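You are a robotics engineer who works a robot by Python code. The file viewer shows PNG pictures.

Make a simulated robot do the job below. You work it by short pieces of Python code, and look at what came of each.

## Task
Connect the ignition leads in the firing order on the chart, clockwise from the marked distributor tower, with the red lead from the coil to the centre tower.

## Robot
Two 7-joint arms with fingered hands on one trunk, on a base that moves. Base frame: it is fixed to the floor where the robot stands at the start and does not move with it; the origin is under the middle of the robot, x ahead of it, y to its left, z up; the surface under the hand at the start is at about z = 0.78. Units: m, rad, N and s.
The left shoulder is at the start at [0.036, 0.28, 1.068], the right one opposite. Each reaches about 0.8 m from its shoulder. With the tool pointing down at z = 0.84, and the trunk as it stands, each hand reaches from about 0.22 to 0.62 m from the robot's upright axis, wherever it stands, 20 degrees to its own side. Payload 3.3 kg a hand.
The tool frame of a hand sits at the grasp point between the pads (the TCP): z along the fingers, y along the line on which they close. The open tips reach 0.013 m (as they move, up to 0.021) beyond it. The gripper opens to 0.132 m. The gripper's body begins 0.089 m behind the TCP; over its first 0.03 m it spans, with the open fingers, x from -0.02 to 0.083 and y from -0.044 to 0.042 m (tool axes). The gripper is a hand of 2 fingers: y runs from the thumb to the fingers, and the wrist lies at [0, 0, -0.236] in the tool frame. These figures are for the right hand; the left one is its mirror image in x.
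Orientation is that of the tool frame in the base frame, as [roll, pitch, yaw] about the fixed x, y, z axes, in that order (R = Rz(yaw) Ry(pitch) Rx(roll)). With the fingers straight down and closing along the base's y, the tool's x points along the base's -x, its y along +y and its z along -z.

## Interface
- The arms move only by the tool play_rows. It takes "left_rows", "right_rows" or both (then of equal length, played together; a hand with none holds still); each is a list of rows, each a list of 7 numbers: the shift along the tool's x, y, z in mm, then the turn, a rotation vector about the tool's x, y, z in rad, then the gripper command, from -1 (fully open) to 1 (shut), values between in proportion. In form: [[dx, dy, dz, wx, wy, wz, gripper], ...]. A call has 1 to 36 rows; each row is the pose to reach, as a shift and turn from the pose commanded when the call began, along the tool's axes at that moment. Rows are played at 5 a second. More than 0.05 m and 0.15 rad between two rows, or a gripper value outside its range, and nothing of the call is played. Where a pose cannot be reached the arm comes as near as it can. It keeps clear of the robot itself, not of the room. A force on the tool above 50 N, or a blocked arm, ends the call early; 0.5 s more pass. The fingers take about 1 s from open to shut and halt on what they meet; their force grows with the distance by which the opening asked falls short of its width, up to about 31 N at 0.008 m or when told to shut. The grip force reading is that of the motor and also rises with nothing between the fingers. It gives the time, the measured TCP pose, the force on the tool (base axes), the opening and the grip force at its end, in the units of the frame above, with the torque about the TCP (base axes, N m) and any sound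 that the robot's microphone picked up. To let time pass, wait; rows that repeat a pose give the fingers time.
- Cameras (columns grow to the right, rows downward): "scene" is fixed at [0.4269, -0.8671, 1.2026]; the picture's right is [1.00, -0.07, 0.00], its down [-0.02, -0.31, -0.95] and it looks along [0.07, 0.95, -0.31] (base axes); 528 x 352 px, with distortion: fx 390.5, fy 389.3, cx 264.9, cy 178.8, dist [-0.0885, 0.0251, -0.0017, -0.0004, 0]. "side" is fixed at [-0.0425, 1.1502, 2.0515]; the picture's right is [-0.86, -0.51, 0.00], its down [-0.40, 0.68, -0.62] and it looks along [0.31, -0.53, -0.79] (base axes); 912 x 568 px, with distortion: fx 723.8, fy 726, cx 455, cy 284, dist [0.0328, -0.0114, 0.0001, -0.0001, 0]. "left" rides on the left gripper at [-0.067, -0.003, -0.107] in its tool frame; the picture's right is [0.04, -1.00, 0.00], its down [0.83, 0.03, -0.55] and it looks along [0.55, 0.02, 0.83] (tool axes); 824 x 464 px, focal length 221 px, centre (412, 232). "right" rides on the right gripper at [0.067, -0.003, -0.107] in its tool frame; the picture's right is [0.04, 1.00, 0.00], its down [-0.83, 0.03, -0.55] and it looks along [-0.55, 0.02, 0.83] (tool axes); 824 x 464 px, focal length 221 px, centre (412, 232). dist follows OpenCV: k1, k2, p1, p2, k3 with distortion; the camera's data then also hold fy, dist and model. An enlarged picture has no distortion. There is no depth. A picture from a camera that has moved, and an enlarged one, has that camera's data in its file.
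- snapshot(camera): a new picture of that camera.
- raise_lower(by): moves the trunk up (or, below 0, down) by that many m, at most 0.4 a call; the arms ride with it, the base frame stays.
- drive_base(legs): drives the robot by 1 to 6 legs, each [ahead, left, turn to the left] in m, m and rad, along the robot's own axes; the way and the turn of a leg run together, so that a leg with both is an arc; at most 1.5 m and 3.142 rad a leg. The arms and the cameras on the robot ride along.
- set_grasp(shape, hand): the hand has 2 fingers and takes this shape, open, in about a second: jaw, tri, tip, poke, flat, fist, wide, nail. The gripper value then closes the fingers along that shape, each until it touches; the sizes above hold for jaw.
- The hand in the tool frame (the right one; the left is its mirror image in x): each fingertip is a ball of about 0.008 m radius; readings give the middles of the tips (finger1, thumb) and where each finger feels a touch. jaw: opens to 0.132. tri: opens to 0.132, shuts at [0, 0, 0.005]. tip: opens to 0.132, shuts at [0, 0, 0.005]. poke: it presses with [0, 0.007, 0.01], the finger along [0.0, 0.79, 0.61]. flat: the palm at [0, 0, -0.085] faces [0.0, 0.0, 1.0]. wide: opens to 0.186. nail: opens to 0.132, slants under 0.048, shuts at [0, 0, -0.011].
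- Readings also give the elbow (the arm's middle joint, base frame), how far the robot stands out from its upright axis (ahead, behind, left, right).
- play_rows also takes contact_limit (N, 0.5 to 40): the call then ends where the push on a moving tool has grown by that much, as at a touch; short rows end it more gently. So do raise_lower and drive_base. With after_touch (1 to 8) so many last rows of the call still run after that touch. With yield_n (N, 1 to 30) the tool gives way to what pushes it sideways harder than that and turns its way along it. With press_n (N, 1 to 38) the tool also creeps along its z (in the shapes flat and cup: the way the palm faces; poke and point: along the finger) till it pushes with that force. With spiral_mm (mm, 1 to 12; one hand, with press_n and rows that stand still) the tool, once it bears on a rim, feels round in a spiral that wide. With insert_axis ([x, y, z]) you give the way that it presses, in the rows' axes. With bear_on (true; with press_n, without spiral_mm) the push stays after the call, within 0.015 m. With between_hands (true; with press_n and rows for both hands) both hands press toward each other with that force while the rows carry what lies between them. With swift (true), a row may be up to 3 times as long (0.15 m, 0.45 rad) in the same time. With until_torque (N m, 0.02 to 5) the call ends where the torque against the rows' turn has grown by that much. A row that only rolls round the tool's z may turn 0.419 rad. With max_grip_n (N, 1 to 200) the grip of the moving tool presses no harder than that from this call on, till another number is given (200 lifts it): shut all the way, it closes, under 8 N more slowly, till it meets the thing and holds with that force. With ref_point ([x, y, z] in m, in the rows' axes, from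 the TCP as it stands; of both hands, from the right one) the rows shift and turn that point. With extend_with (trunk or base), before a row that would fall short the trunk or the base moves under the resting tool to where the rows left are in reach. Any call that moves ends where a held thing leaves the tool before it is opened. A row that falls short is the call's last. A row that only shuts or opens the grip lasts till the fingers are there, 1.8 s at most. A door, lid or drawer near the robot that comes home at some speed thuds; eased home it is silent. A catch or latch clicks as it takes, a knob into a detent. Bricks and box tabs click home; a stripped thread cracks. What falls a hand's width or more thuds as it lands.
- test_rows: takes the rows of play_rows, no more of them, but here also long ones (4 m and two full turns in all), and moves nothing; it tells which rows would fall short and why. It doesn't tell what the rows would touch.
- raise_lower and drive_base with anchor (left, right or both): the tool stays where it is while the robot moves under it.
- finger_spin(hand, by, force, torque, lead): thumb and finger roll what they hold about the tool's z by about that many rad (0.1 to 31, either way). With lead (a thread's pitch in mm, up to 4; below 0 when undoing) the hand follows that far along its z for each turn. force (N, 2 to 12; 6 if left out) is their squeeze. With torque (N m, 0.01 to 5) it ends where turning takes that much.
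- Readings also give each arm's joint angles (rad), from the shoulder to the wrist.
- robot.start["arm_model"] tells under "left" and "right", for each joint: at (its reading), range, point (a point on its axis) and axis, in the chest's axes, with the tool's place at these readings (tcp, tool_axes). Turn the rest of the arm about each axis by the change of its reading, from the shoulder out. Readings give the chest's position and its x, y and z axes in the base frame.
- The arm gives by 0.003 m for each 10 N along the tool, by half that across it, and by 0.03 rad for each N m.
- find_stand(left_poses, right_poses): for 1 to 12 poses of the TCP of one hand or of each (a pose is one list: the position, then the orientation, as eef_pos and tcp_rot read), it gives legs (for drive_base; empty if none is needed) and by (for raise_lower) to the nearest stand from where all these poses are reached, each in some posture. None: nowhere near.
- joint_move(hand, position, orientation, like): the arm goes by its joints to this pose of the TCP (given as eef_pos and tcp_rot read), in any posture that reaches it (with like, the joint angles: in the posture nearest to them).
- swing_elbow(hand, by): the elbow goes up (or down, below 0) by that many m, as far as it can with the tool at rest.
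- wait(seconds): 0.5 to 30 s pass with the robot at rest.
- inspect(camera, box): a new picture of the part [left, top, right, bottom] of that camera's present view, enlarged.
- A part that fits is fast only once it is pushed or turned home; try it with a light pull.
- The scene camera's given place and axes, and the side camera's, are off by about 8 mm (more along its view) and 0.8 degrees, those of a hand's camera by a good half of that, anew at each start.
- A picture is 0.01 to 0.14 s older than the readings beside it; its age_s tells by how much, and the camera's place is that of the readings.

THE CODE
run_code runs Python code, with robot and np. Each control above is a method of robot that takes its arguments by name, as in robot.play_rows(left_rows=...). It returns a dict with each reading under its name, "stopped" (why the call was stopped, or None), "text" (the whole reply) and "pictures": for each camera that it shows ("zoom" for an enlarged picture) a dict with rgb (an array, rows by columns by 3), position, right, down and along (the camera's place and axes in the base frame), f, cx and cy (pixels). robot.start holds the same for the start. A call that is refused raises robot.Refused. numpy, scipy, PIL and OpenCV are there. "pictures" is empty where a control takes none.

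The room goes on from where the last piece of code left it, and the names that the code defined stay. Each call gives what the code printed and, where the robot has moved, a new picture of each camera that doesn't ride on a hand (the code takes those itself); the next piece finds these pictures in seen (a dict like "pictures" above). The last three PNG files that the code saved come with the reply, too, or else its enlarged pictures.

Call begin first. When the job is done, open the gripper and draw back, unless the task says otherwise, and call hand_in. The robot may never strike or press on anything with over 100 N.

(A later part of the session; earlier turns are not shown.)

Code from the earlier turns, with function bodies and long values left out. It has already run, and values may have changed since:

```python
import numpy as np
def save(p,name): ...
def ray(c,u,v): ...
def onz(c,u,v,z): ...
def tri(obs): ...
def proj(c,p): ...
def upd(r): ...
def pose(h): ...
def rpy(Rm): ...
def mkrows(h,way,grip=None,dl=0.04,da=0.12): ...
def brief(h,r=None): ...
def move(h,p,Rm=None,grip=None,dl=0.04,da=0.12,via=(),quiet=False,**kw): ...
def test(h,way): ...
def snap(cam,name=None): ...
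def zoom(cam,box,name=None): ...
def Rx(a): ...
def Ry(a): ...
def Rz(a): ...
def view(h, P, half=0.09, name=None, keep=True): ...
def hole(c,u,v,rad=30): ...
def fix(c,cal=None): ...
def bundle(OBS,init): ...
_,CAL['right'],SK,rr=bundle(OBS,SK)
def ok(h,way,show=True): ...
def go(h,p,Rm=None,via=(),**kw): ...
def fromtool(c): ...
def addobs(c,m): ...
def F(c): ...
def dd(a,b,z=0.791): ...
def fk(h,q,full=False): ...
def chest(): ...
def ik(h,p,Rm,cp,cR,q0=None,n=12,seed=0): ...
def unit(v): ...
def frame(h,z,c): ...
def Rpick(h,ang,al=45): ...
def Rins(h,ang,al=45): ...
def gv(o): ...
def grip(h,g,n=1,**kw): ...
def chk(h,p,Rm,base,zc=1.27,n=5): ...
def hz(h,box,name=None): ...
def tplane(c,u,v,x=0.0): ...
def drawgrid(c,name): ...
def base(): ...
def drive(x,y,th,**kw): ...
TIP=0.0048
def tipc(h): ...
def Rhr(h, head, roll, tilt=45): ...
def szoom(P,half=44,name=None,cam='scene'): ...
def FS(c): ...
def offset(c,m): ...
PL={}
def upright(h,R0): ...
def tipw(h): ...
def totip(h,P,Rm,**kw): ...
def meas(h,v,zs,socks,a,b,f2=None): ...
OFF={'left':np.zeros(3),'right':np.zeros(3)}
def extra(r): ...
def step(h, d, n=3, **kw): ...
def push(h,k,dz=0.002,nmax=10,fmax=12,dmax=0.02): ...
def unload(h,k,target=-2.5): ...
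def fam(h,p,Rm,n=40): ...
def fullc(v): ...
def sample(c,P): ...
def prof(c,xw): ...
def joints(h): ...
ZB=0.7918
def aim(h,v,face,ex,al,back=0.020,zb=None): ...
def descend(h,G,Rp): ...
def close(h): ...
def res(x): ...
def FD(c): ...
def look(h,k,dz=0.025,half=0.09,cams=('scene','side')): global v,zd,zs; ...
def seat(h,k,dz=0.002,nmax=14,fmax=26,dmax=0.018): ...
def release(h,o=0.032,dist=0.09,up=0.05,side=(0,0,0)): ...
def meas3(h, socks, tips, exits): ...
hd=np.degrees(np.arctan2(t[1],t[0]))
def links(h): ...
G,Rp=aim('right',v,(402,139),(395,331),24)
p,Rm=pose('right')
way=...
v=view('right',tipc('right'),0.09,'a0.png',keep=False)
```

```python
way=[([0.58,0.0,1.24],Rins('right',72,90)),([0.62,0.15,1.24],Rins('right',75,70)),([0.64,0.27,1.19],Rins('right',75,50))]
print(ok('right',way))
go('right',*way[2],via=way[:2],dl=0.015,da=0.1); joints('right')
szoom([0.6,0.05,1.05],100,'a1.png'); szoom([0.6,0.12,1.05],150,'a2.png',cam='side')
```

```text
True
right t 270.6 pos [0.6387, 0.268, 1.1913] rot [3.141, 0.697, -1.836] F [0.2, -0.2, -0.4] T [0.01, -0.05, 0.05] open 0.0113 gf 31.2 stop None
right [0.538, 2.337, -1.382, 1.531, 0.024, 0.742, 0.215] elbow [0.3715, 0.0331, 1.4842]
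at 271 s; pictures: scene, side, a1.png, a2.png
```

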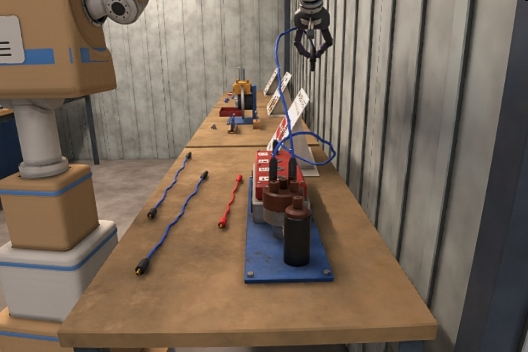

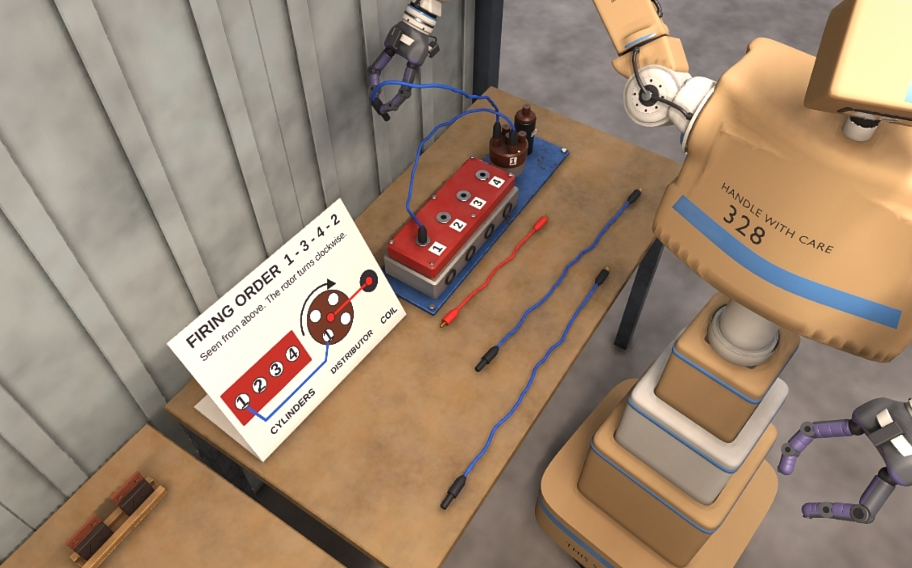

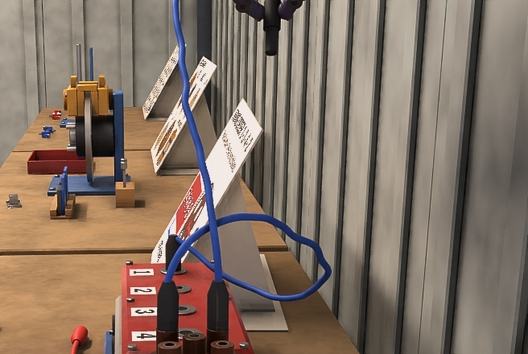

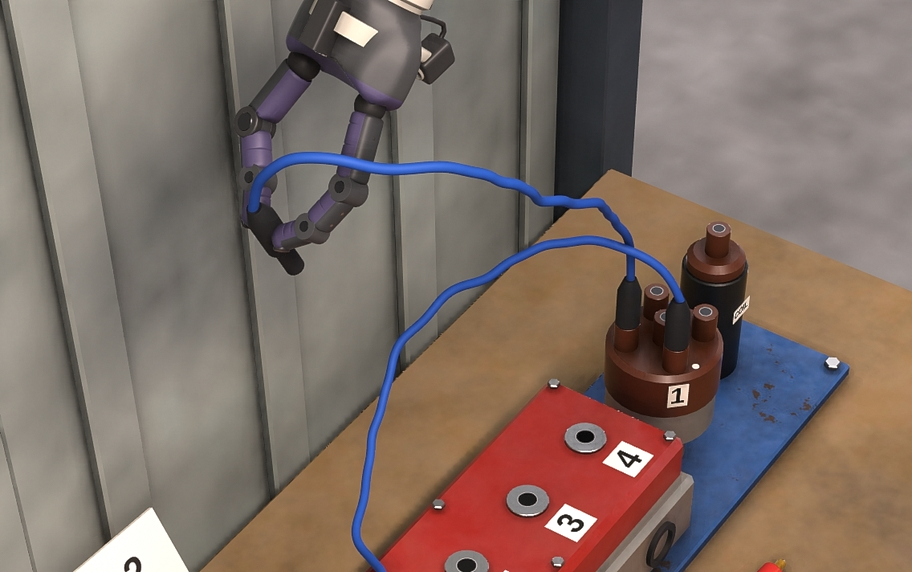

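```python
way=[([0.60,0.24,1.19],Rins('right',65,85)),([0.54,0.20,1.17],Rins('right',35,100)),([0.48,0.17,1.15],Rins('right',0,100))]
print(ok('right',way))
go('right',*way[2],via=way[:2],dl=0.015,da=0.08); joints('right')
szoom([0.55,0.05,1.05],100,'a1.png'); szoom([0.55,0.12,1.05],150,'a2.png',cam='side'); snap('right','a0.png')
```

```text
True
right t 275.8 pos [0.4808, 0.1705, 1.1487] rot [3.141, -0.174, -3.134] F [1.4, 0.8, 0.1] T [0.0, -0.01, -0.02] open 0.0113 gf 30.8 stop None
right [0.436, 2.423, -1.002, 1.874, -1.028, 0.768, 1.239] elbow [0.3538, 0.052, 1.5178]
at 276 s; pictures: scene, side, a1.png, a2.png, a0.png
```

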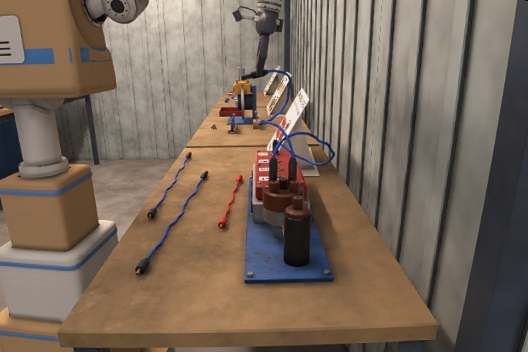

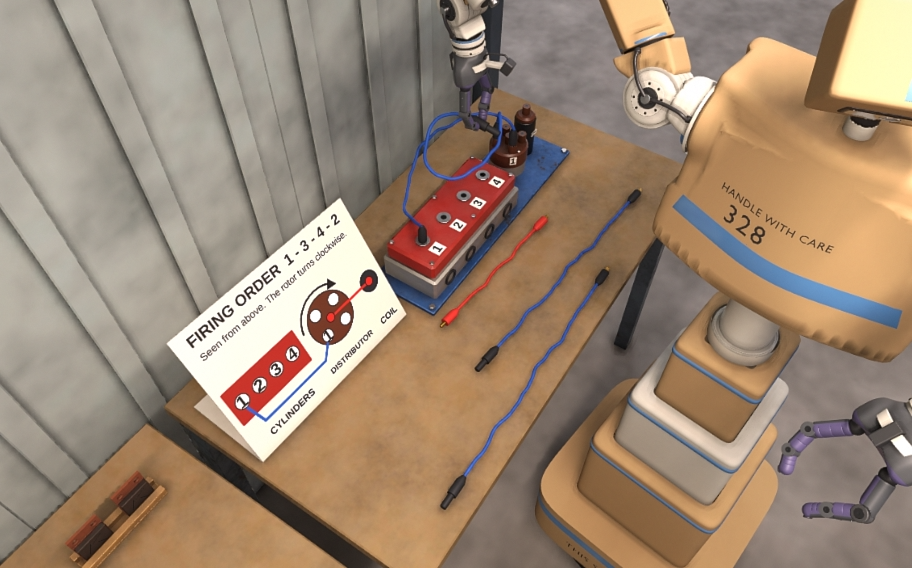

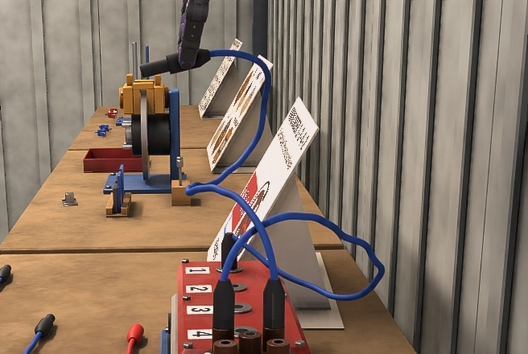

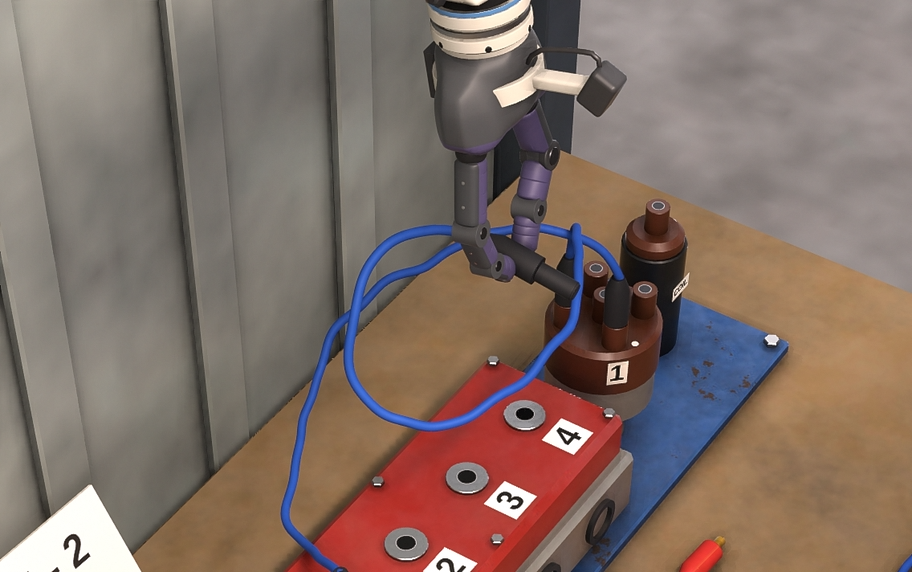

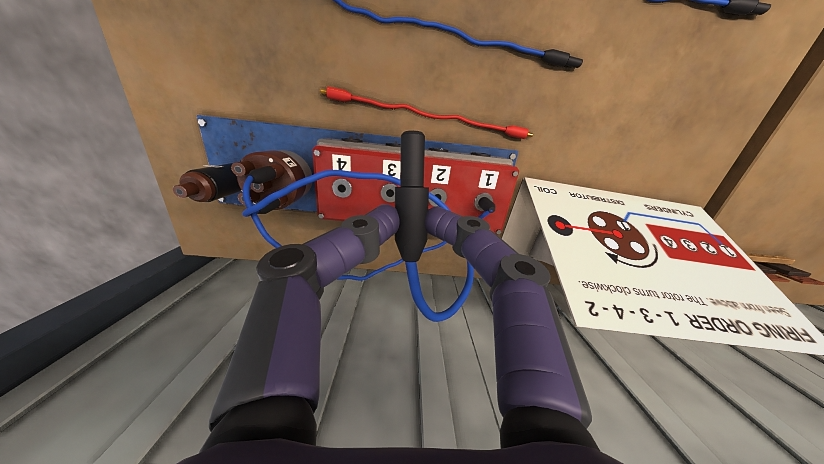

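```python
way=[([0.48,0.20,1.16],Rins('right',70,95)),([0.46,0.23,1.15],Rins('right',140,90)),([0.43,0.26,1.12],Rins('right',210,90)),([0.39,0.29,1.05],Rins('right',265,95)),([0.37,0.31,0.93],Rpick('right',105,20)),([0.358,0.31,0.80],Rpick('right',108,24))]
print(ok('right',way))
go('right',*way[1],via=way[:1],dl=0.015,da=0.1); joints('right')
print(ok('right',way[2:]))
```

```text
right hand would fall short: row 13, 14, 15, 16, 17, 18, 19, 20, 21, 22 (row 13: joint 5, 7 at its end (1 is at the shoulder); short by 0.004 m and 1.641 rad; another posture of the arm reaches the last pose; with extend_with the robot looks for a place from which the rows are in reach)
right fingertips at the last pose, as now bent (base frame): [[0.371, 0.317, 0.795], [0.346, 0.309, 0.796]]
False
right t 281.4 pos [0.4594, 0.2302, 1.1498] rot [-3.14, -0.002, -0.702] F [-0.6, -0.3, -0.8] T [0.0, -0.03, -0.01] open 0.012 gf 31.3 stop None
right [0.532, 2.353, -0.717, 2.128, -1.159, 0.527, -0.852] elbow [0.3639, 0.0442, 1.4992]
right hand would fall short: row 11, 12, 13 (row 11: joint 7 at its end (1 is at the shoulder); short by 0.056 m and 0.209 rad; another posture of the arm reaches the last pose; with extend_with the robot looks for a place from which the rows are in reach)
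right fingertips at the last pose, as now bent (base frame): [[0.371, 0.317, 0.796], [0.345, 0.308, 0.797]]
False
at 282 s; pictures: scene, side
```

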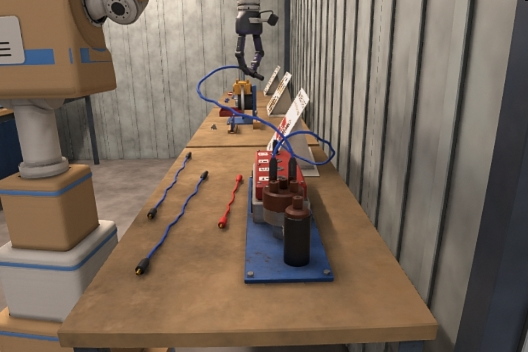

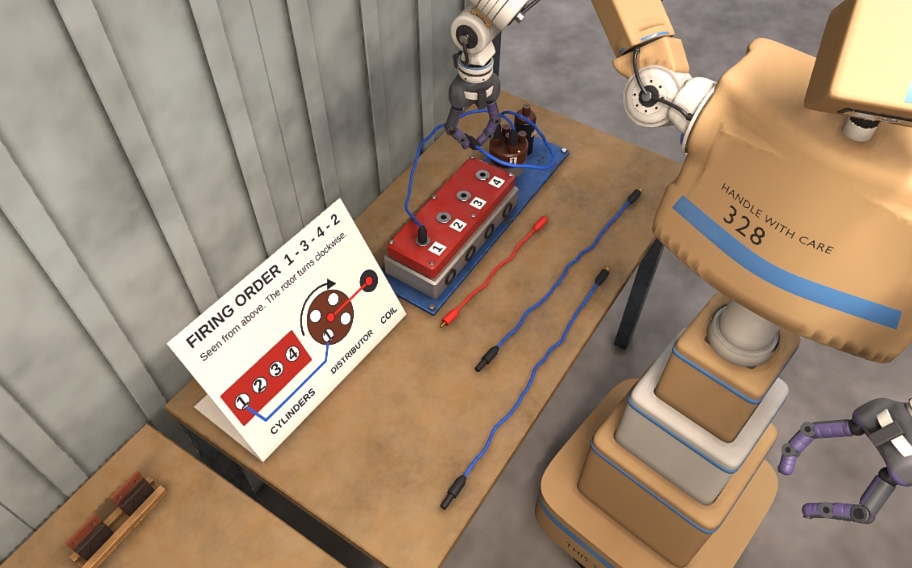

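```python
way=[([0.43,0.26,1.12],Rins('right',205,90)),([0.39,0.30,1.05],Rins('right',250,95)),([0.365,0.32,0.93],Rpick('right',85,20)),([0.358,0.32,0.83],Rpick('right',88,24))]
print(ok('right',way+[([0.358,0.32,0.795],Rpick('right',88,24))]))
go('right',*way[1],via=way[:1],dl=0.015,da=0.1); joints('right')
go('right',*way[3],via=way[2:3],dl=0.015,da=0.1); joints('right')
szoom([0.42,0.2,0.9],80,'a1.png'); v=view('right',tipc('right'),0.12,'a0.png',keep=False); szoom([0.42,0.2,0.9],130,'a2.png',cam='side')
```

```text
right hand would fall short: row 10, 11, 12 (row 10: joint 1, 7 at its end (1 is at the shoulder); short by 0.007 m and 0.017 rad; another posture of the arm reaches the last pose; with extend_with the robot looks for a place from which the rows are in reach)
right fingertips at the last pose, as now bent (base frame): [[0.372, 0.322, 0.791], [0.345, 0.323, 0.792]]
False
right t 286.1 pos [0.3902, 0.3001, 1.0509] rot [-3.139, -0.086, 1.221] F [0.4, 0.5, -0.1] T [-0.04, 0.0, -0.03] open 0.0119 gf 31.2 stop None
right [0.309, 2.065, -0.604, 2.402, -0.99, 0.073, -2.321] elbow [0.4202, 0.0996, 1.4517]
right hand would fall short: row 3, 4 (row 3: joint 1, 7 at its end (1 is at the shoulder); short by 0.009 m and 0.017 rad; another posture of the arm reaches the last pose; with extend_with the robot looks for a place from which the rows are in reach)
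right fingertips at the last pose, as now bent (base frame): [[0.372, 0.322, 0.825], [0.344, 0.323, 0.826]]
Traceback (most recent call last):
  File "code76", line 5, in <module>
    go('right',*way[3],via=way[2:3],dl=0.015,da=0.1); joints('right')
    ~~^^^^^^^^^^^^^^^^^^^^^^^^^^^^^^^^^^^^^^^^^^^^^^
  File "code10", line 9, in go
    if not ok(h,list(via)+[(p,Rm)]): raise RuntimeError('not reachable')
                                     ^^^^^^^^^^^^^^^^^^^^^^^^^^^^^^^^^^^
RuntimeError: not reachable
at 286 s; pictures: scene, side
```

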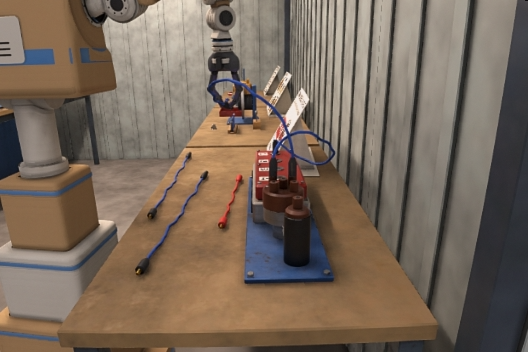

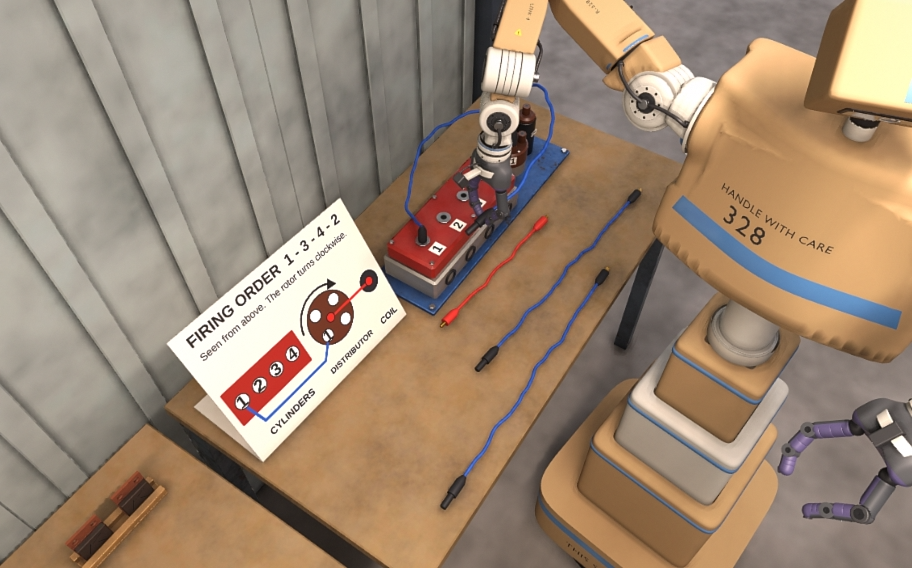

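```python
go('right',[0.365,0.32,1.03],Rpick('right',78,12),dl=0.015); joints('right')
r=upd(robot.raise_lower(by=-0.13)); brief('right'); joints('right')
for hh in (95,88,80):
    print(hh,ok('right',[([0.358,0.32,0.83],Rpick('right',hh,24)),([0.358,0.32,0.795],Rpick('right',hh,24))],False))
szoom([0.42,0.2,0.9],80,'a1.png'); v=view('right',tipc('right'),0.12,'a0.png',keep=False)
```

```text
right t 287.2 pos [0.3653, 0.3202, 1.0294] rot [3.139, -0.214, 1.366] F [1.5, -0.6, 0.8] T [-0.02, 0.0, -0.01] open 0.0119 gf 30.4 stop None
right [0.342, 1.991, -0.7, 2.513, -0.901, -0.166, -2.407] elbow [0.4262, 0.0979, 1.4274]
right t 289.4 pos [0.3646, 0.3187, 0.8993] rot [3.139, -0.211, 1.364] F [0.4, 0.6, -0.8] T [0.0, -0.01, 0.01] open 0.012 gf 30.7 stop None
right [0.056, 2.203, -0.679, 2.512, -0.541, -0.183, -2.45] elbow [0.4027, 0.1401, 1.3534]
95 False
88 False
80 False
at 290 s; pictures: scene, side, a1.png, a0.png
```

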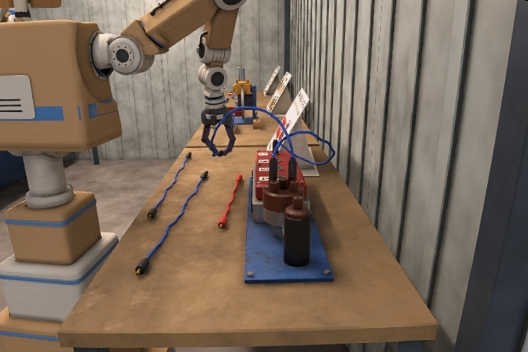

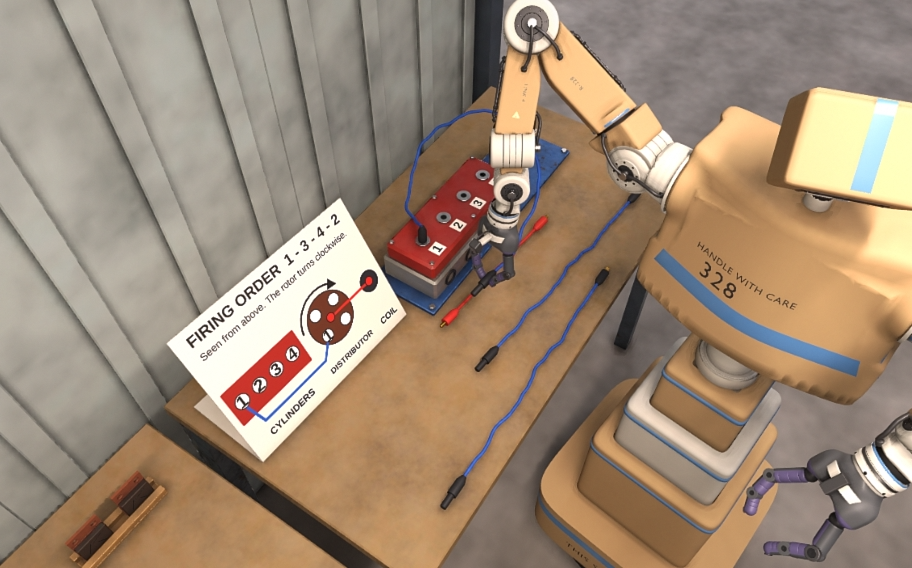

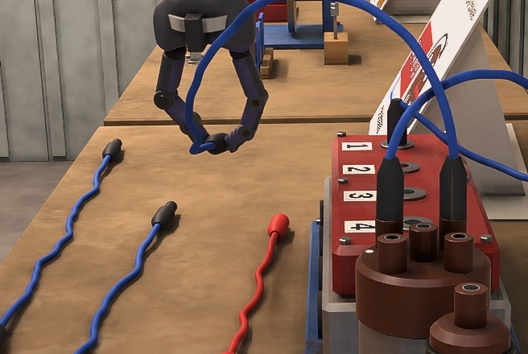

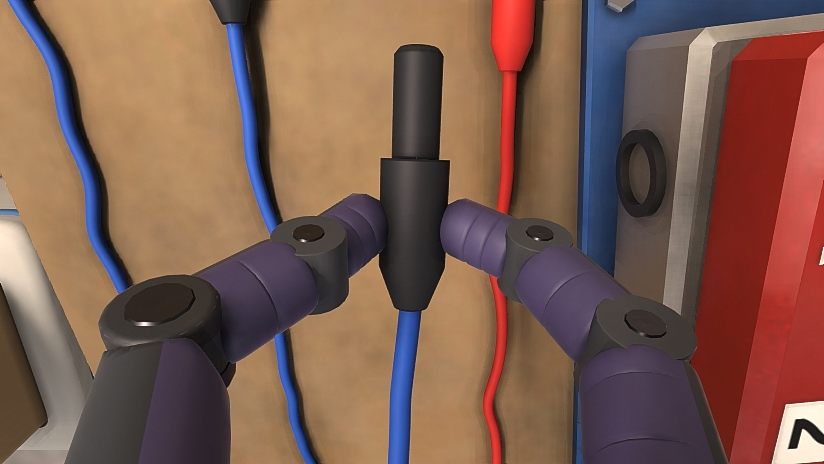

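```python
drive(-0.13,0.07,80,anchor='right'); joints('right')
for hh in (105,95,88,80):
    print(hh,ok('right',[([0.358,0.33,0.83],Rpick('right',hh,24)),([0.358,0.33,0.795],Rpick('right',hh,24))],hh==80))
```

```text
base [-0.1307, 0.0691, 1.392] stop None L [-0.2326, 0.5308, 1.1093] R [0.3649, 0.3217, 0.9]
right [-0.478, 2.246, -0.035, 2.168, -0.606, 0.003, -2.262] elbow [0.3911, 0.1209, 1.3381]
105 True
95 True
88 True
80 True
at 292 s; pictures: scene, side
```

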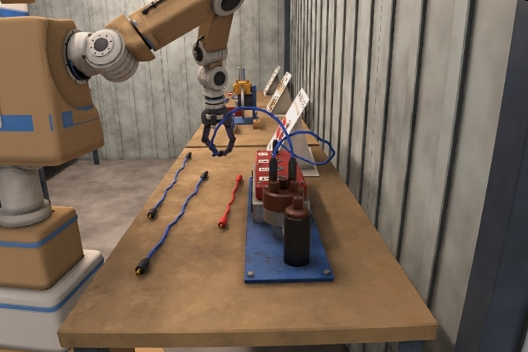

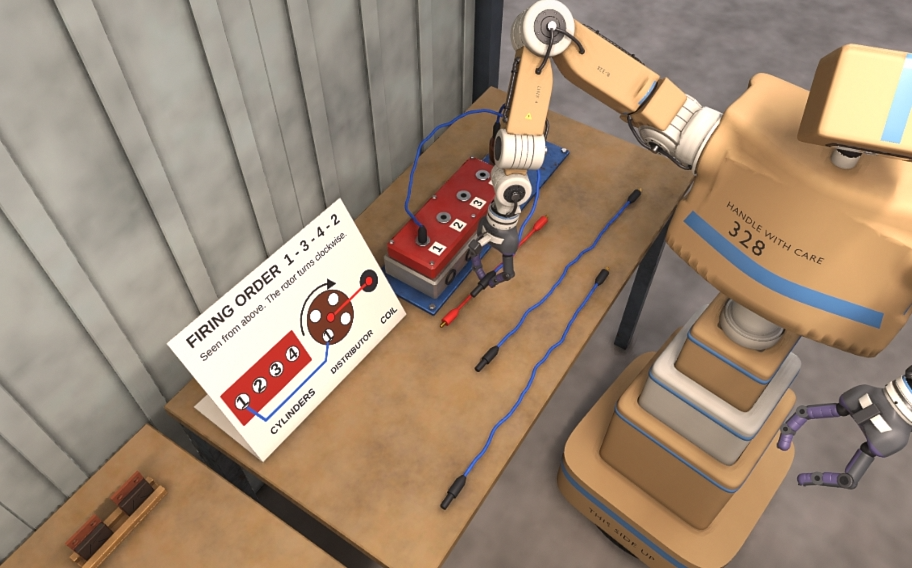

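```python
Rp=Rpick('right',105,24)
go('right',[0.36,0.335,0.815],Rp,dl=0.012,da=0.08)
r=move('right',[0.36,0.335,0.788],Rp,dl=0.002,contact_limit=3.5)
grip('right',gv(0.024),2); grip('right',gv(0.04),2)
v=view('right',tipc('right'),0.10,'a0.png',keep=False)
szoom([0.42,0.2,0.9],80,'a1.png')
```

```text
right t 294.5 pos [0.3614, 0.3348, 0.8155] rot [3.138, -0.419, 1.837] F [0.6, 0.0, -0.6] T [-0.03, -0.01, 0.02] open 0.012 gf 31.1 stop None
right t 297.6 pos [0.3599, 0.3346, 0.7955] rot [3.138, -0.419, 1.836] F [0.2, 0.2, 0.3] T [-0.03, 0.01, 0.03] open 0.0118 gf 30.8 stop stopped in row 12 (right hand): the force on the tool changed by as much as was asked; the commanded pose now lies on the row's line, as far along as the tool got
right t 298.8 pos [0.3592, 0.3333, 0.7946] rot [3.139, -0.419, 1.836] F [-0.2, 0.8, 0.7] T [-0.02, -0.01, 0.01] open 0.0256 gf 0.1 stop None
  tips [[0.0008, 0.0194, 0.0049], [0.0007, -0.0218, 0.0052]]
right t 300.0 pos [0.3592, 0.3332, 0.7943] rot [3.138, -0.419, 1.836] F [-1.0, 0.3, 0.1] T [0.01, 0.01, -0.01] open 0.0367 gf 0.1 stop None
  tips [[0.0005, 0.0221, 0.002], [0.0002, -0.0222, 0.0032]]
at 301 s; pictures: scene, side, a0.png, a1.png
```

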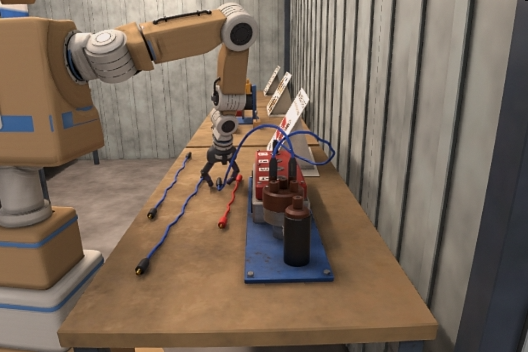

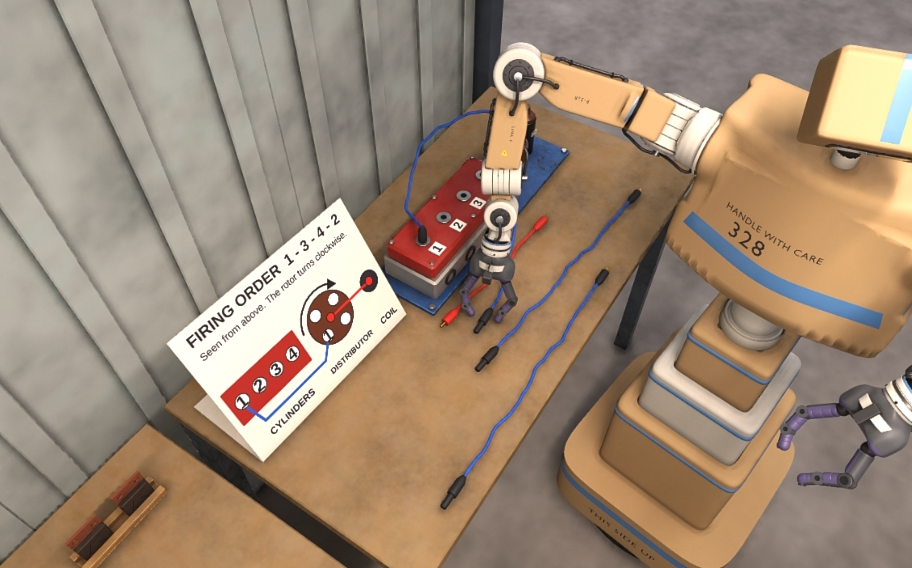

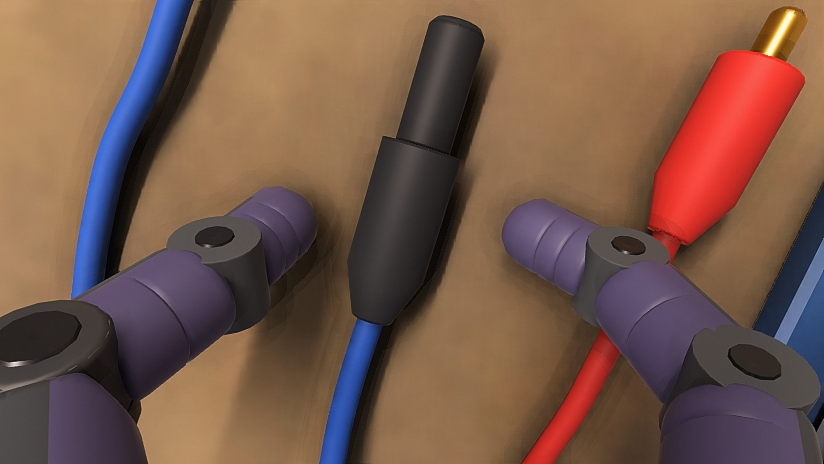

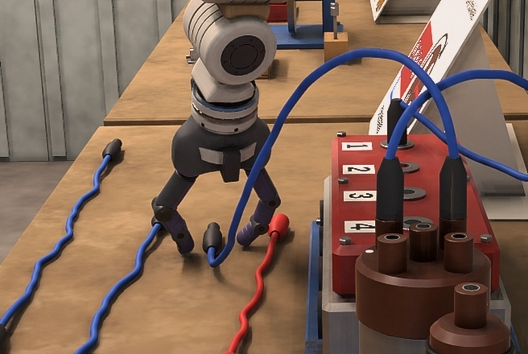

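```python
f=F(v); A=onz(f,420,147,ZB);B=onz(f,373,318,ZB); t=unit(A-B); hd=np.degrees(np.arctan2(t[1],t[0])); G=A-0.02*t; print(G,hd)
p,Rm=pose('right')
go('right',[0.37,0.37,1.02],Rpick('right',95,15),via=[(p+[0,0.002,0.03],Rm)],dl=0.02)
r=upd(robot.raise_lower(by=0.07))
go('right',[0.40,0.34,1.17],Rpick('right',20,5)); joints('right')
go('right',[0.42,0.28,1.19],Rins('right',70,60),via=[([0.41,0.31,1.18],Rpick('right',-50,0))]); joints('right')
drive(-0.06,0.33,25); joints('right'); print(pose('right')[0],chest()[0])
```

```text
[0.3543 0.335  0.7918] 92.05334212173318
right t 304.3 pos [0.3736, 0.3709, 1.0196] rot [-3.131, -0.263, 1.653] F [0.0, -0.3, 0.2] T [0.01, 0.01, -0.02] open 0.0397 gf 0.1 stop None
right t 308.3 pos [0.3999, 0.3401, 1.1709] rot [3.138, -0.09, 0.342] F [-0.5, -0.1, -0.4] T [-0.03, 0.03, 0.0] open 0.0397 gf 0.1 stop None
right [-0.314, 2.484, 0.284, 1.669, -1.251, 0.73, -1.56] elbow [0.335, 0.1148, 1.4741]
right t 312.8 pos [0.4207, 0.281, 1.1886] rot [-3.141, 0.529, -1.913] F [-0.4, 0.8, -1.0] T [0.01, 0.02, -0.05] open 0.0397 gf 0.0 stop None
right [0.653, 2.15, -0.183, 2.224, -1.22, 0.354, 0.773] elbow [0.3775, -0.0662, 1.4029]
base [-0.0629, 0.3346, 0.435] stop None L [0.2553, 0.6798, 1.1795] R [0.4269, 0.0013, 1.1897]
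right [0.648, 2.152, -0.18, 2.22, -1.22, 0.356, 0.771] elbow [0.1174, -0.1587, 1.4059]
[0.4269 0.0013 1.1897] [-0.059   0.3365  1.263 ]
at 317 s; pictures: scene, side
```

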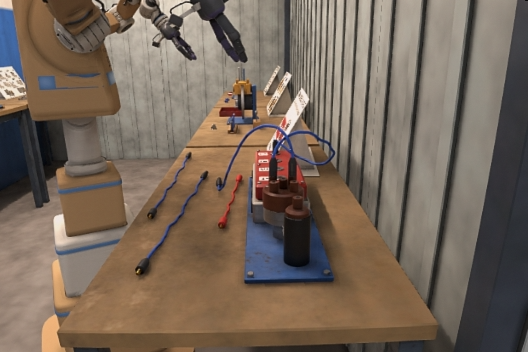

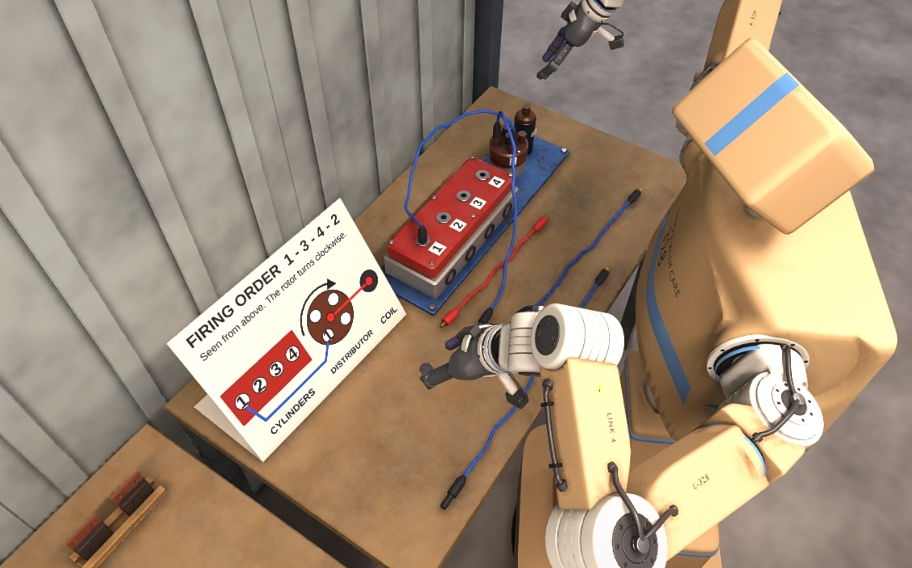

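```python
Rm=Rhr('right',85,-90,38)
r=upd(robot.joint_move(hand='right',position=[0.40,0.28,1.17],orientation=[float(x) for x in rpy(Rm)],like=[2.11,1.11,-1.587,1.995,-1.175,0.506,1.581])); brief('right'); joints('right')
Rp=Rpick('right',hd,35)
go('right',G+[0,0,0.06]-Rp[:,2]*TIP,Rp,via=[([0.37,0.34,1.0],Rhr('right',92,-30,35))],dl=0.025,grip=gv(0.034)); joints('right')
v=view('right',G,0.09,'a0.png',keep=False); szoom(G+[0,0,0.07],70,'a2.png')
```

```text
right t 320.1 pos [0.4, 0.2806, 1.1699] rot [2.478, -0.001, 3.056] F [-0.1, 0.3, 1.0] T [0.02, 0.01, 0.02] open 0.0399 gf 0.0 stop None
right [2.039, 1.14, -1.482, 2.059, -1.216, 0.429, 1.676] elbow [0.3041, -0.0835, 1.3247]
right t 323.3 pos [0.3551, 0.3319, 0.8534] rot [3.139, -0.611, 1.611] F [-0.7, -0.9, 0.1] T [0.0, -0.02, -0.02] open 0.0326 gf 0.0 stop None
right [1.182, 0.922, -1.726, 1.895, -0.585, -0.171, 2.721] elbow [0.3345, -0.0242, 1.1831]
at 323 s; pictures: scene, side, a0.png, a2.png
```

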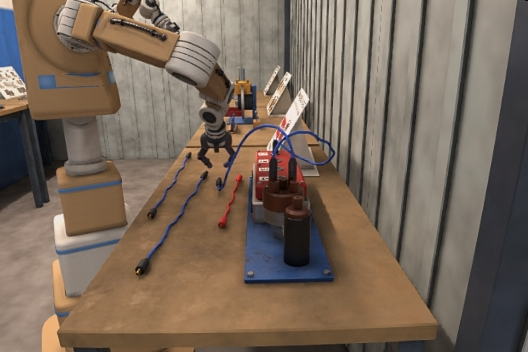

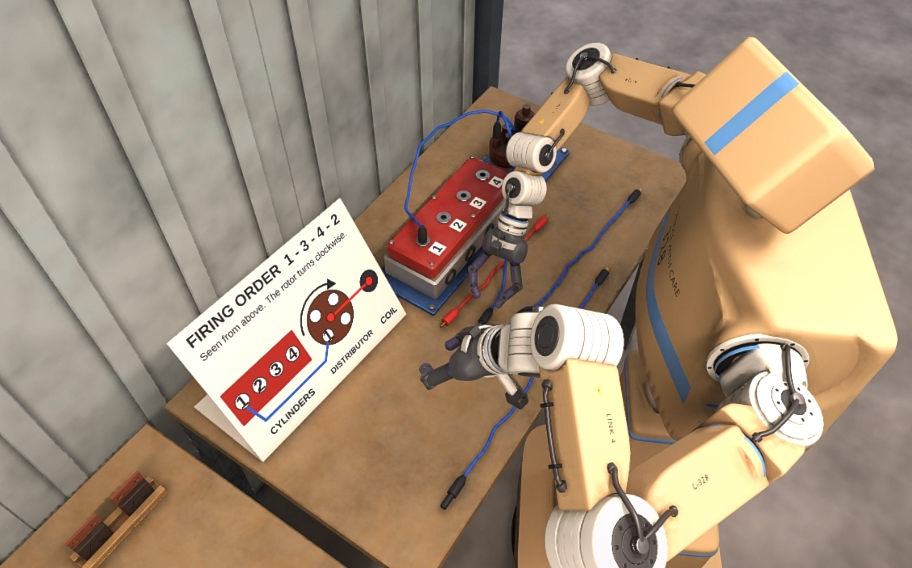

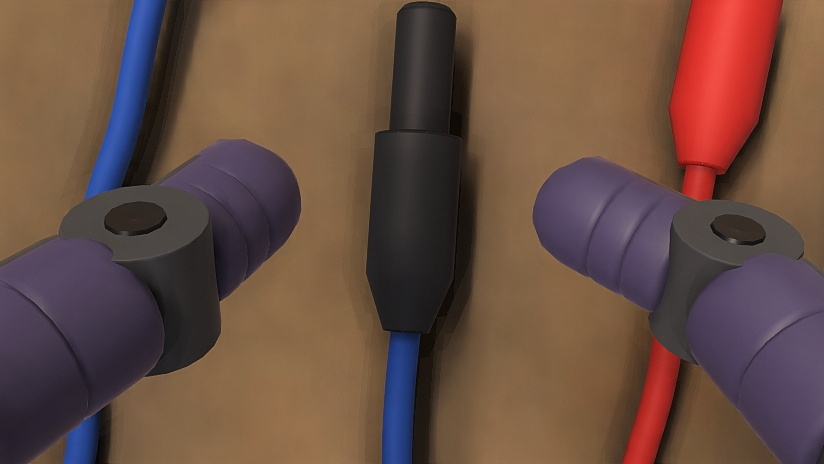

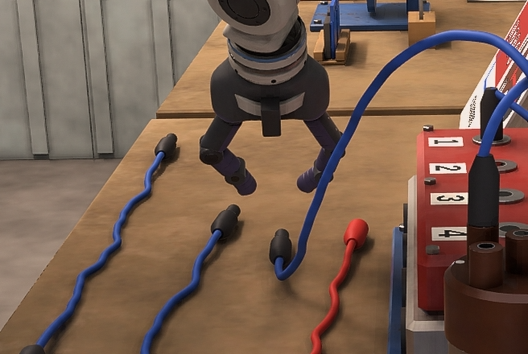

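```python
G,Rp=aim('right',v,(418,136),(407,329),35)
v=descend('right',G,Rp); joints('right')
```

```text
face [0.3549 0.3556 0.7918] exit [0.3558 0.315  0.7918] len 0.040555937120231346 heading 91.25816941410393
right t 324.5 pos [0.3552, 0.3323, 0.8087] rot [-3.138, -0.609, 1.593] F [0.4, 0.3, 0.2] T [0.0, 0.0, -0.04] open 0.0326 gf 0.1 stop None
right t 327.1 pos [0.355, 0.3329, 0.7935] rot [-3.138, -0.611, 1.585] F [-0.6, 1.1, 2.2] T [0.02, 0.0, 0.0] open 0.0334 gf 0.0 stop stopped in row 10 (right hand): the force on the tool changed by as much as was asked; the commanded pose now lies on the row's line, as far along as the tool got
tipc [0.3549 0.3357 0.7896] err [-0.3808  0.0761 -2.2315]
right [1.058, 0.84, -1.78, 1.721, -0.429, -0.155, 2.618] elbow [0.3292, -0.011, 1.1495]
at 327 s; pictures: scene, side, a0.png
```

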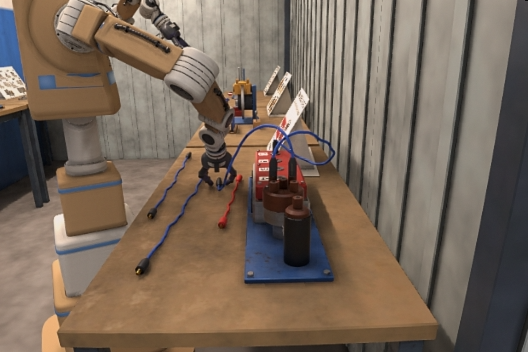

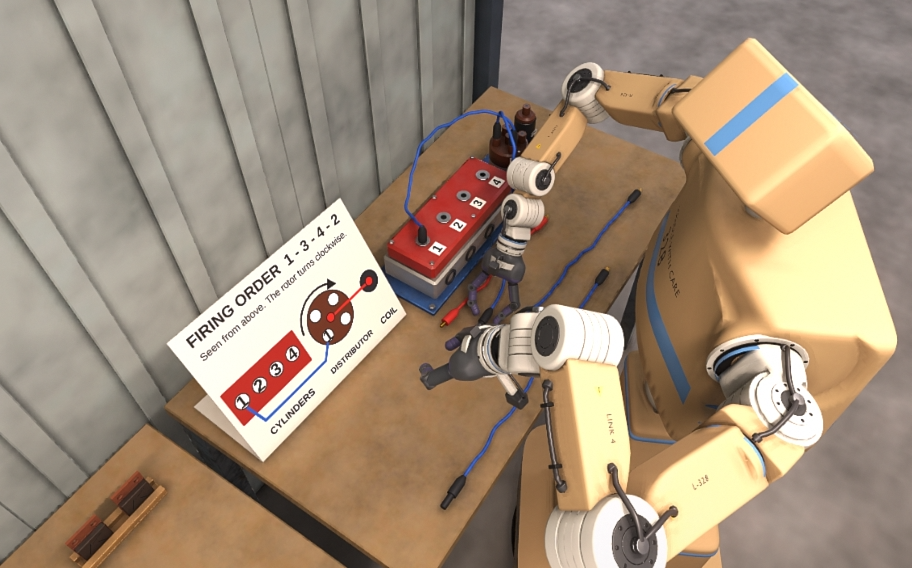

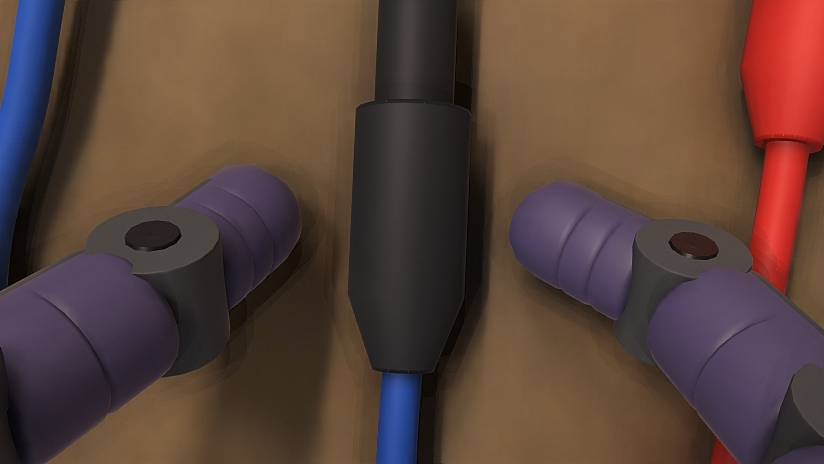

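```python
step('right',[0.0005,0,0.0005],2)
close('right')
p,Rm=pose('right')
way=[(p+[0.002,-0.005,0.03],Rm),([0.38,0.32,0.92],Rhr('right',92,-10,36)),([0.42,0.30,1.0],Rhr('right',82,-60,42)),([0.49,0.28,1.04],Rhr('right',55,-120,48)),([0.54,0.22,1.03],Rhr('right',25,-180,53))]
print(ok('right',way+[(SK['c3']+[0,0,0.08],Rins('right',20,35)),(SK['c3']+[0,0,0.02],Rins('right',20,35))]))
go('right',*way[2],via=way[:2],dl=0.015,da=0.1); joints('right')
go('right',*way[4],via=way[3:4],dl=0.015,da=0.1); joints('right')
szoom([0.55,0.1,0.98],80,'a1.png'); snap('right','a0.png'); szoom([0.56,0.12,1.0],130,'a2.png',cam='side')
```

```text
right t 329.8 pos [0.3556, 0.3319, 0.7956] rot [-3.138, -0.61, 1.582] F [0.5, -1.8, 0.3] T [0.05, 0.0, -0.02] open 0.0189 gf 1.6 stop None
  tips [[-0.0001, 0.0155, 0.0038], [0.0004, -0.0171, 0.0042]]
right t 330.8 pos [0.3555, 0.3321, 0.7953] rot [-3.138, -0.61, 1.584] F [0.3, -0.3, 0.3] T [-0.03, 0.0, -0.02] open 0.0178 gf 31.0 stop None
  tips [[0.0008, 0.014, 0.0036], [0.0005, -0.0144, 0.003]]
[[0.0001, 0.009, 0.004], [-0.0005, -0.0088, 0.0031]]
True
right t 334.8 pos [0.42, 0.2999, 1.0003] rot [2.476, -0.341, 2.596] F [0.9, 0.3, -0.7] T [-0.01, 0.01, -0.01] open 0.0178 gf 30.3 stop None
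right [1.506, 1.187, -1.63, 2.054, -0.74, 0.019, 1.943] elbow [0.3076, -0.0855, 1.2523]
right t 338.9 pos [0.5387, 0.2197, 1.0308] rot [-3.136, 0.923, -2.707] F [0.2, -1.1, -0.7] T [-0.04, -0.01, -0.02] open 0.0178 gf 30.6 stop None
right [1.546, 1.216, -1.73, 2.176, -0.696, -0.805, 0.602] elbow [0.3038, -0.0939, 1.2585]
at 339 s; pictures: scene, side, a1.png, a0.png, a2.png
```

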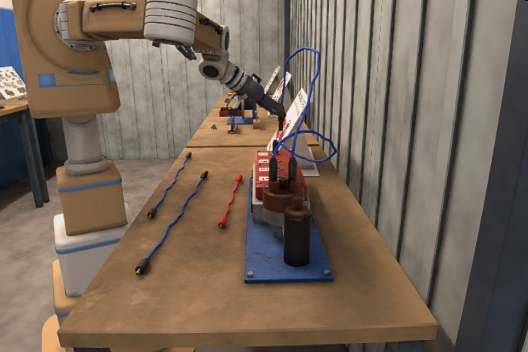

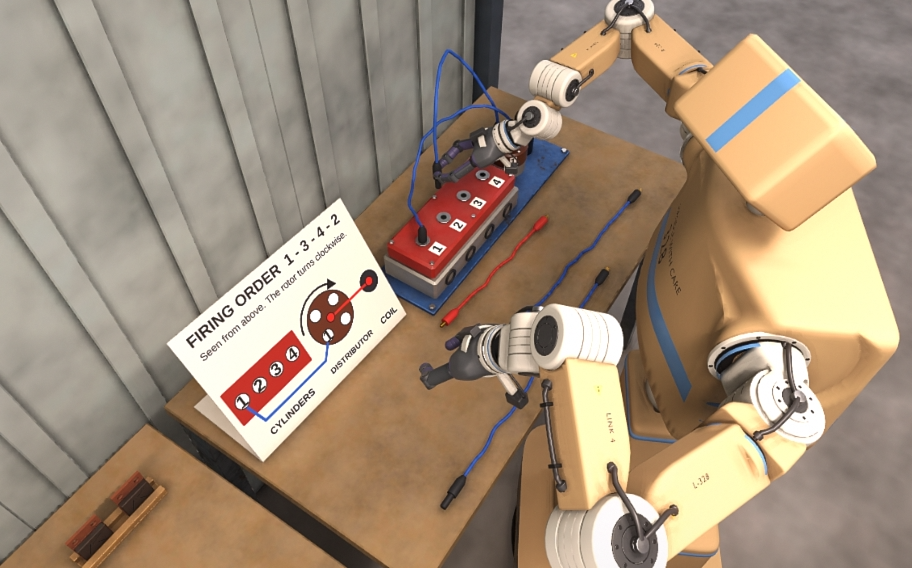

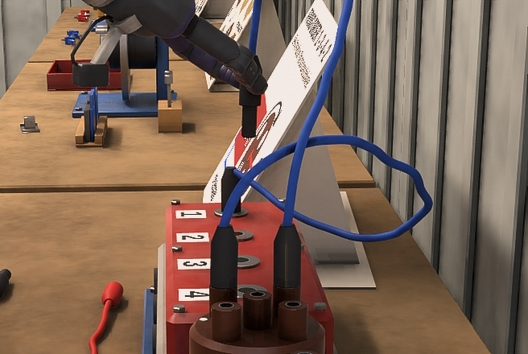

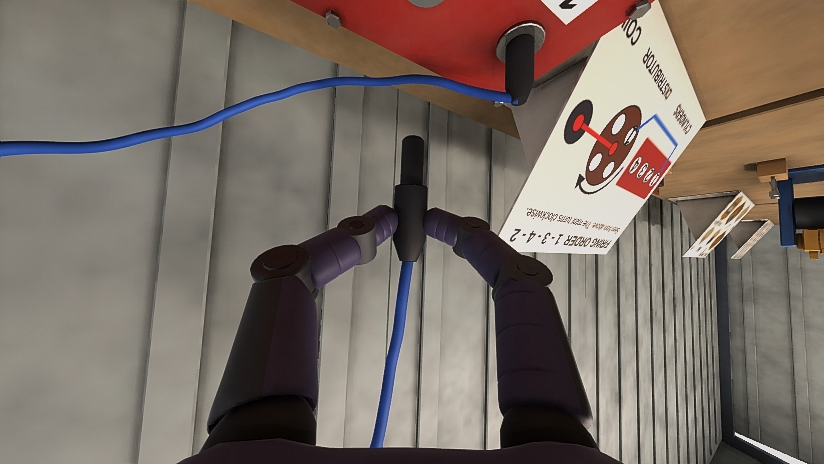

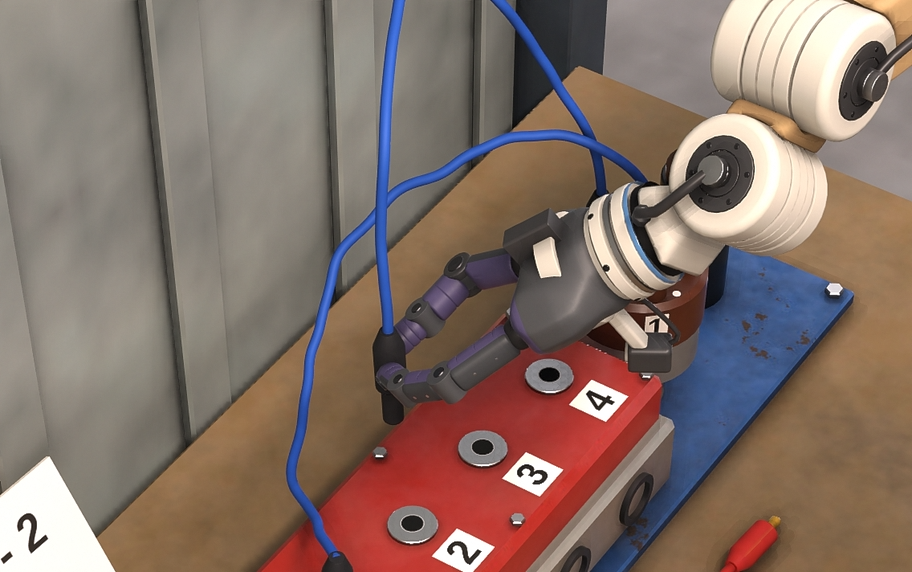

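```python
PL['right']=dict(tip=np.array([0.038,0.0005,0.0345]),ax=np.array([0.82,0,0.57]))
totip('right',SK['c3']+OFF['right']+[0,0,0.022],Rins('right',20,36),via=[(SK['c3']+[0.0,0.01,0.11],Rins('right',20,36))],dl=0.012); joints('right')
look('right','c3',0.045,0.11)
```

```text
right t 342.1 pos [0.5266, 0.1412, 0.9662] rot [3.139, 0.945, -2.786] F [0.9, 0.0, -0.1] T [0.03, -0.01, 0.0] open 0.0177 gf 31.1 stop None
right [1.246, 1.435, -1.859, 2.164, -0.012, -0.787, 0.094] elbow [0.2553, -0.14, 1.2401]
hand: hole [414.2236  60.0256] tip [412.3803 146.0991]
scene: hole [287.9825 261.6273] tip [293.4617 215.1827]
side: hole [447.8609 378.6057] tip [441.1595 337.8165]
at 342 s; pictures: scene, side, a0.png, a1.png, a2.png
```

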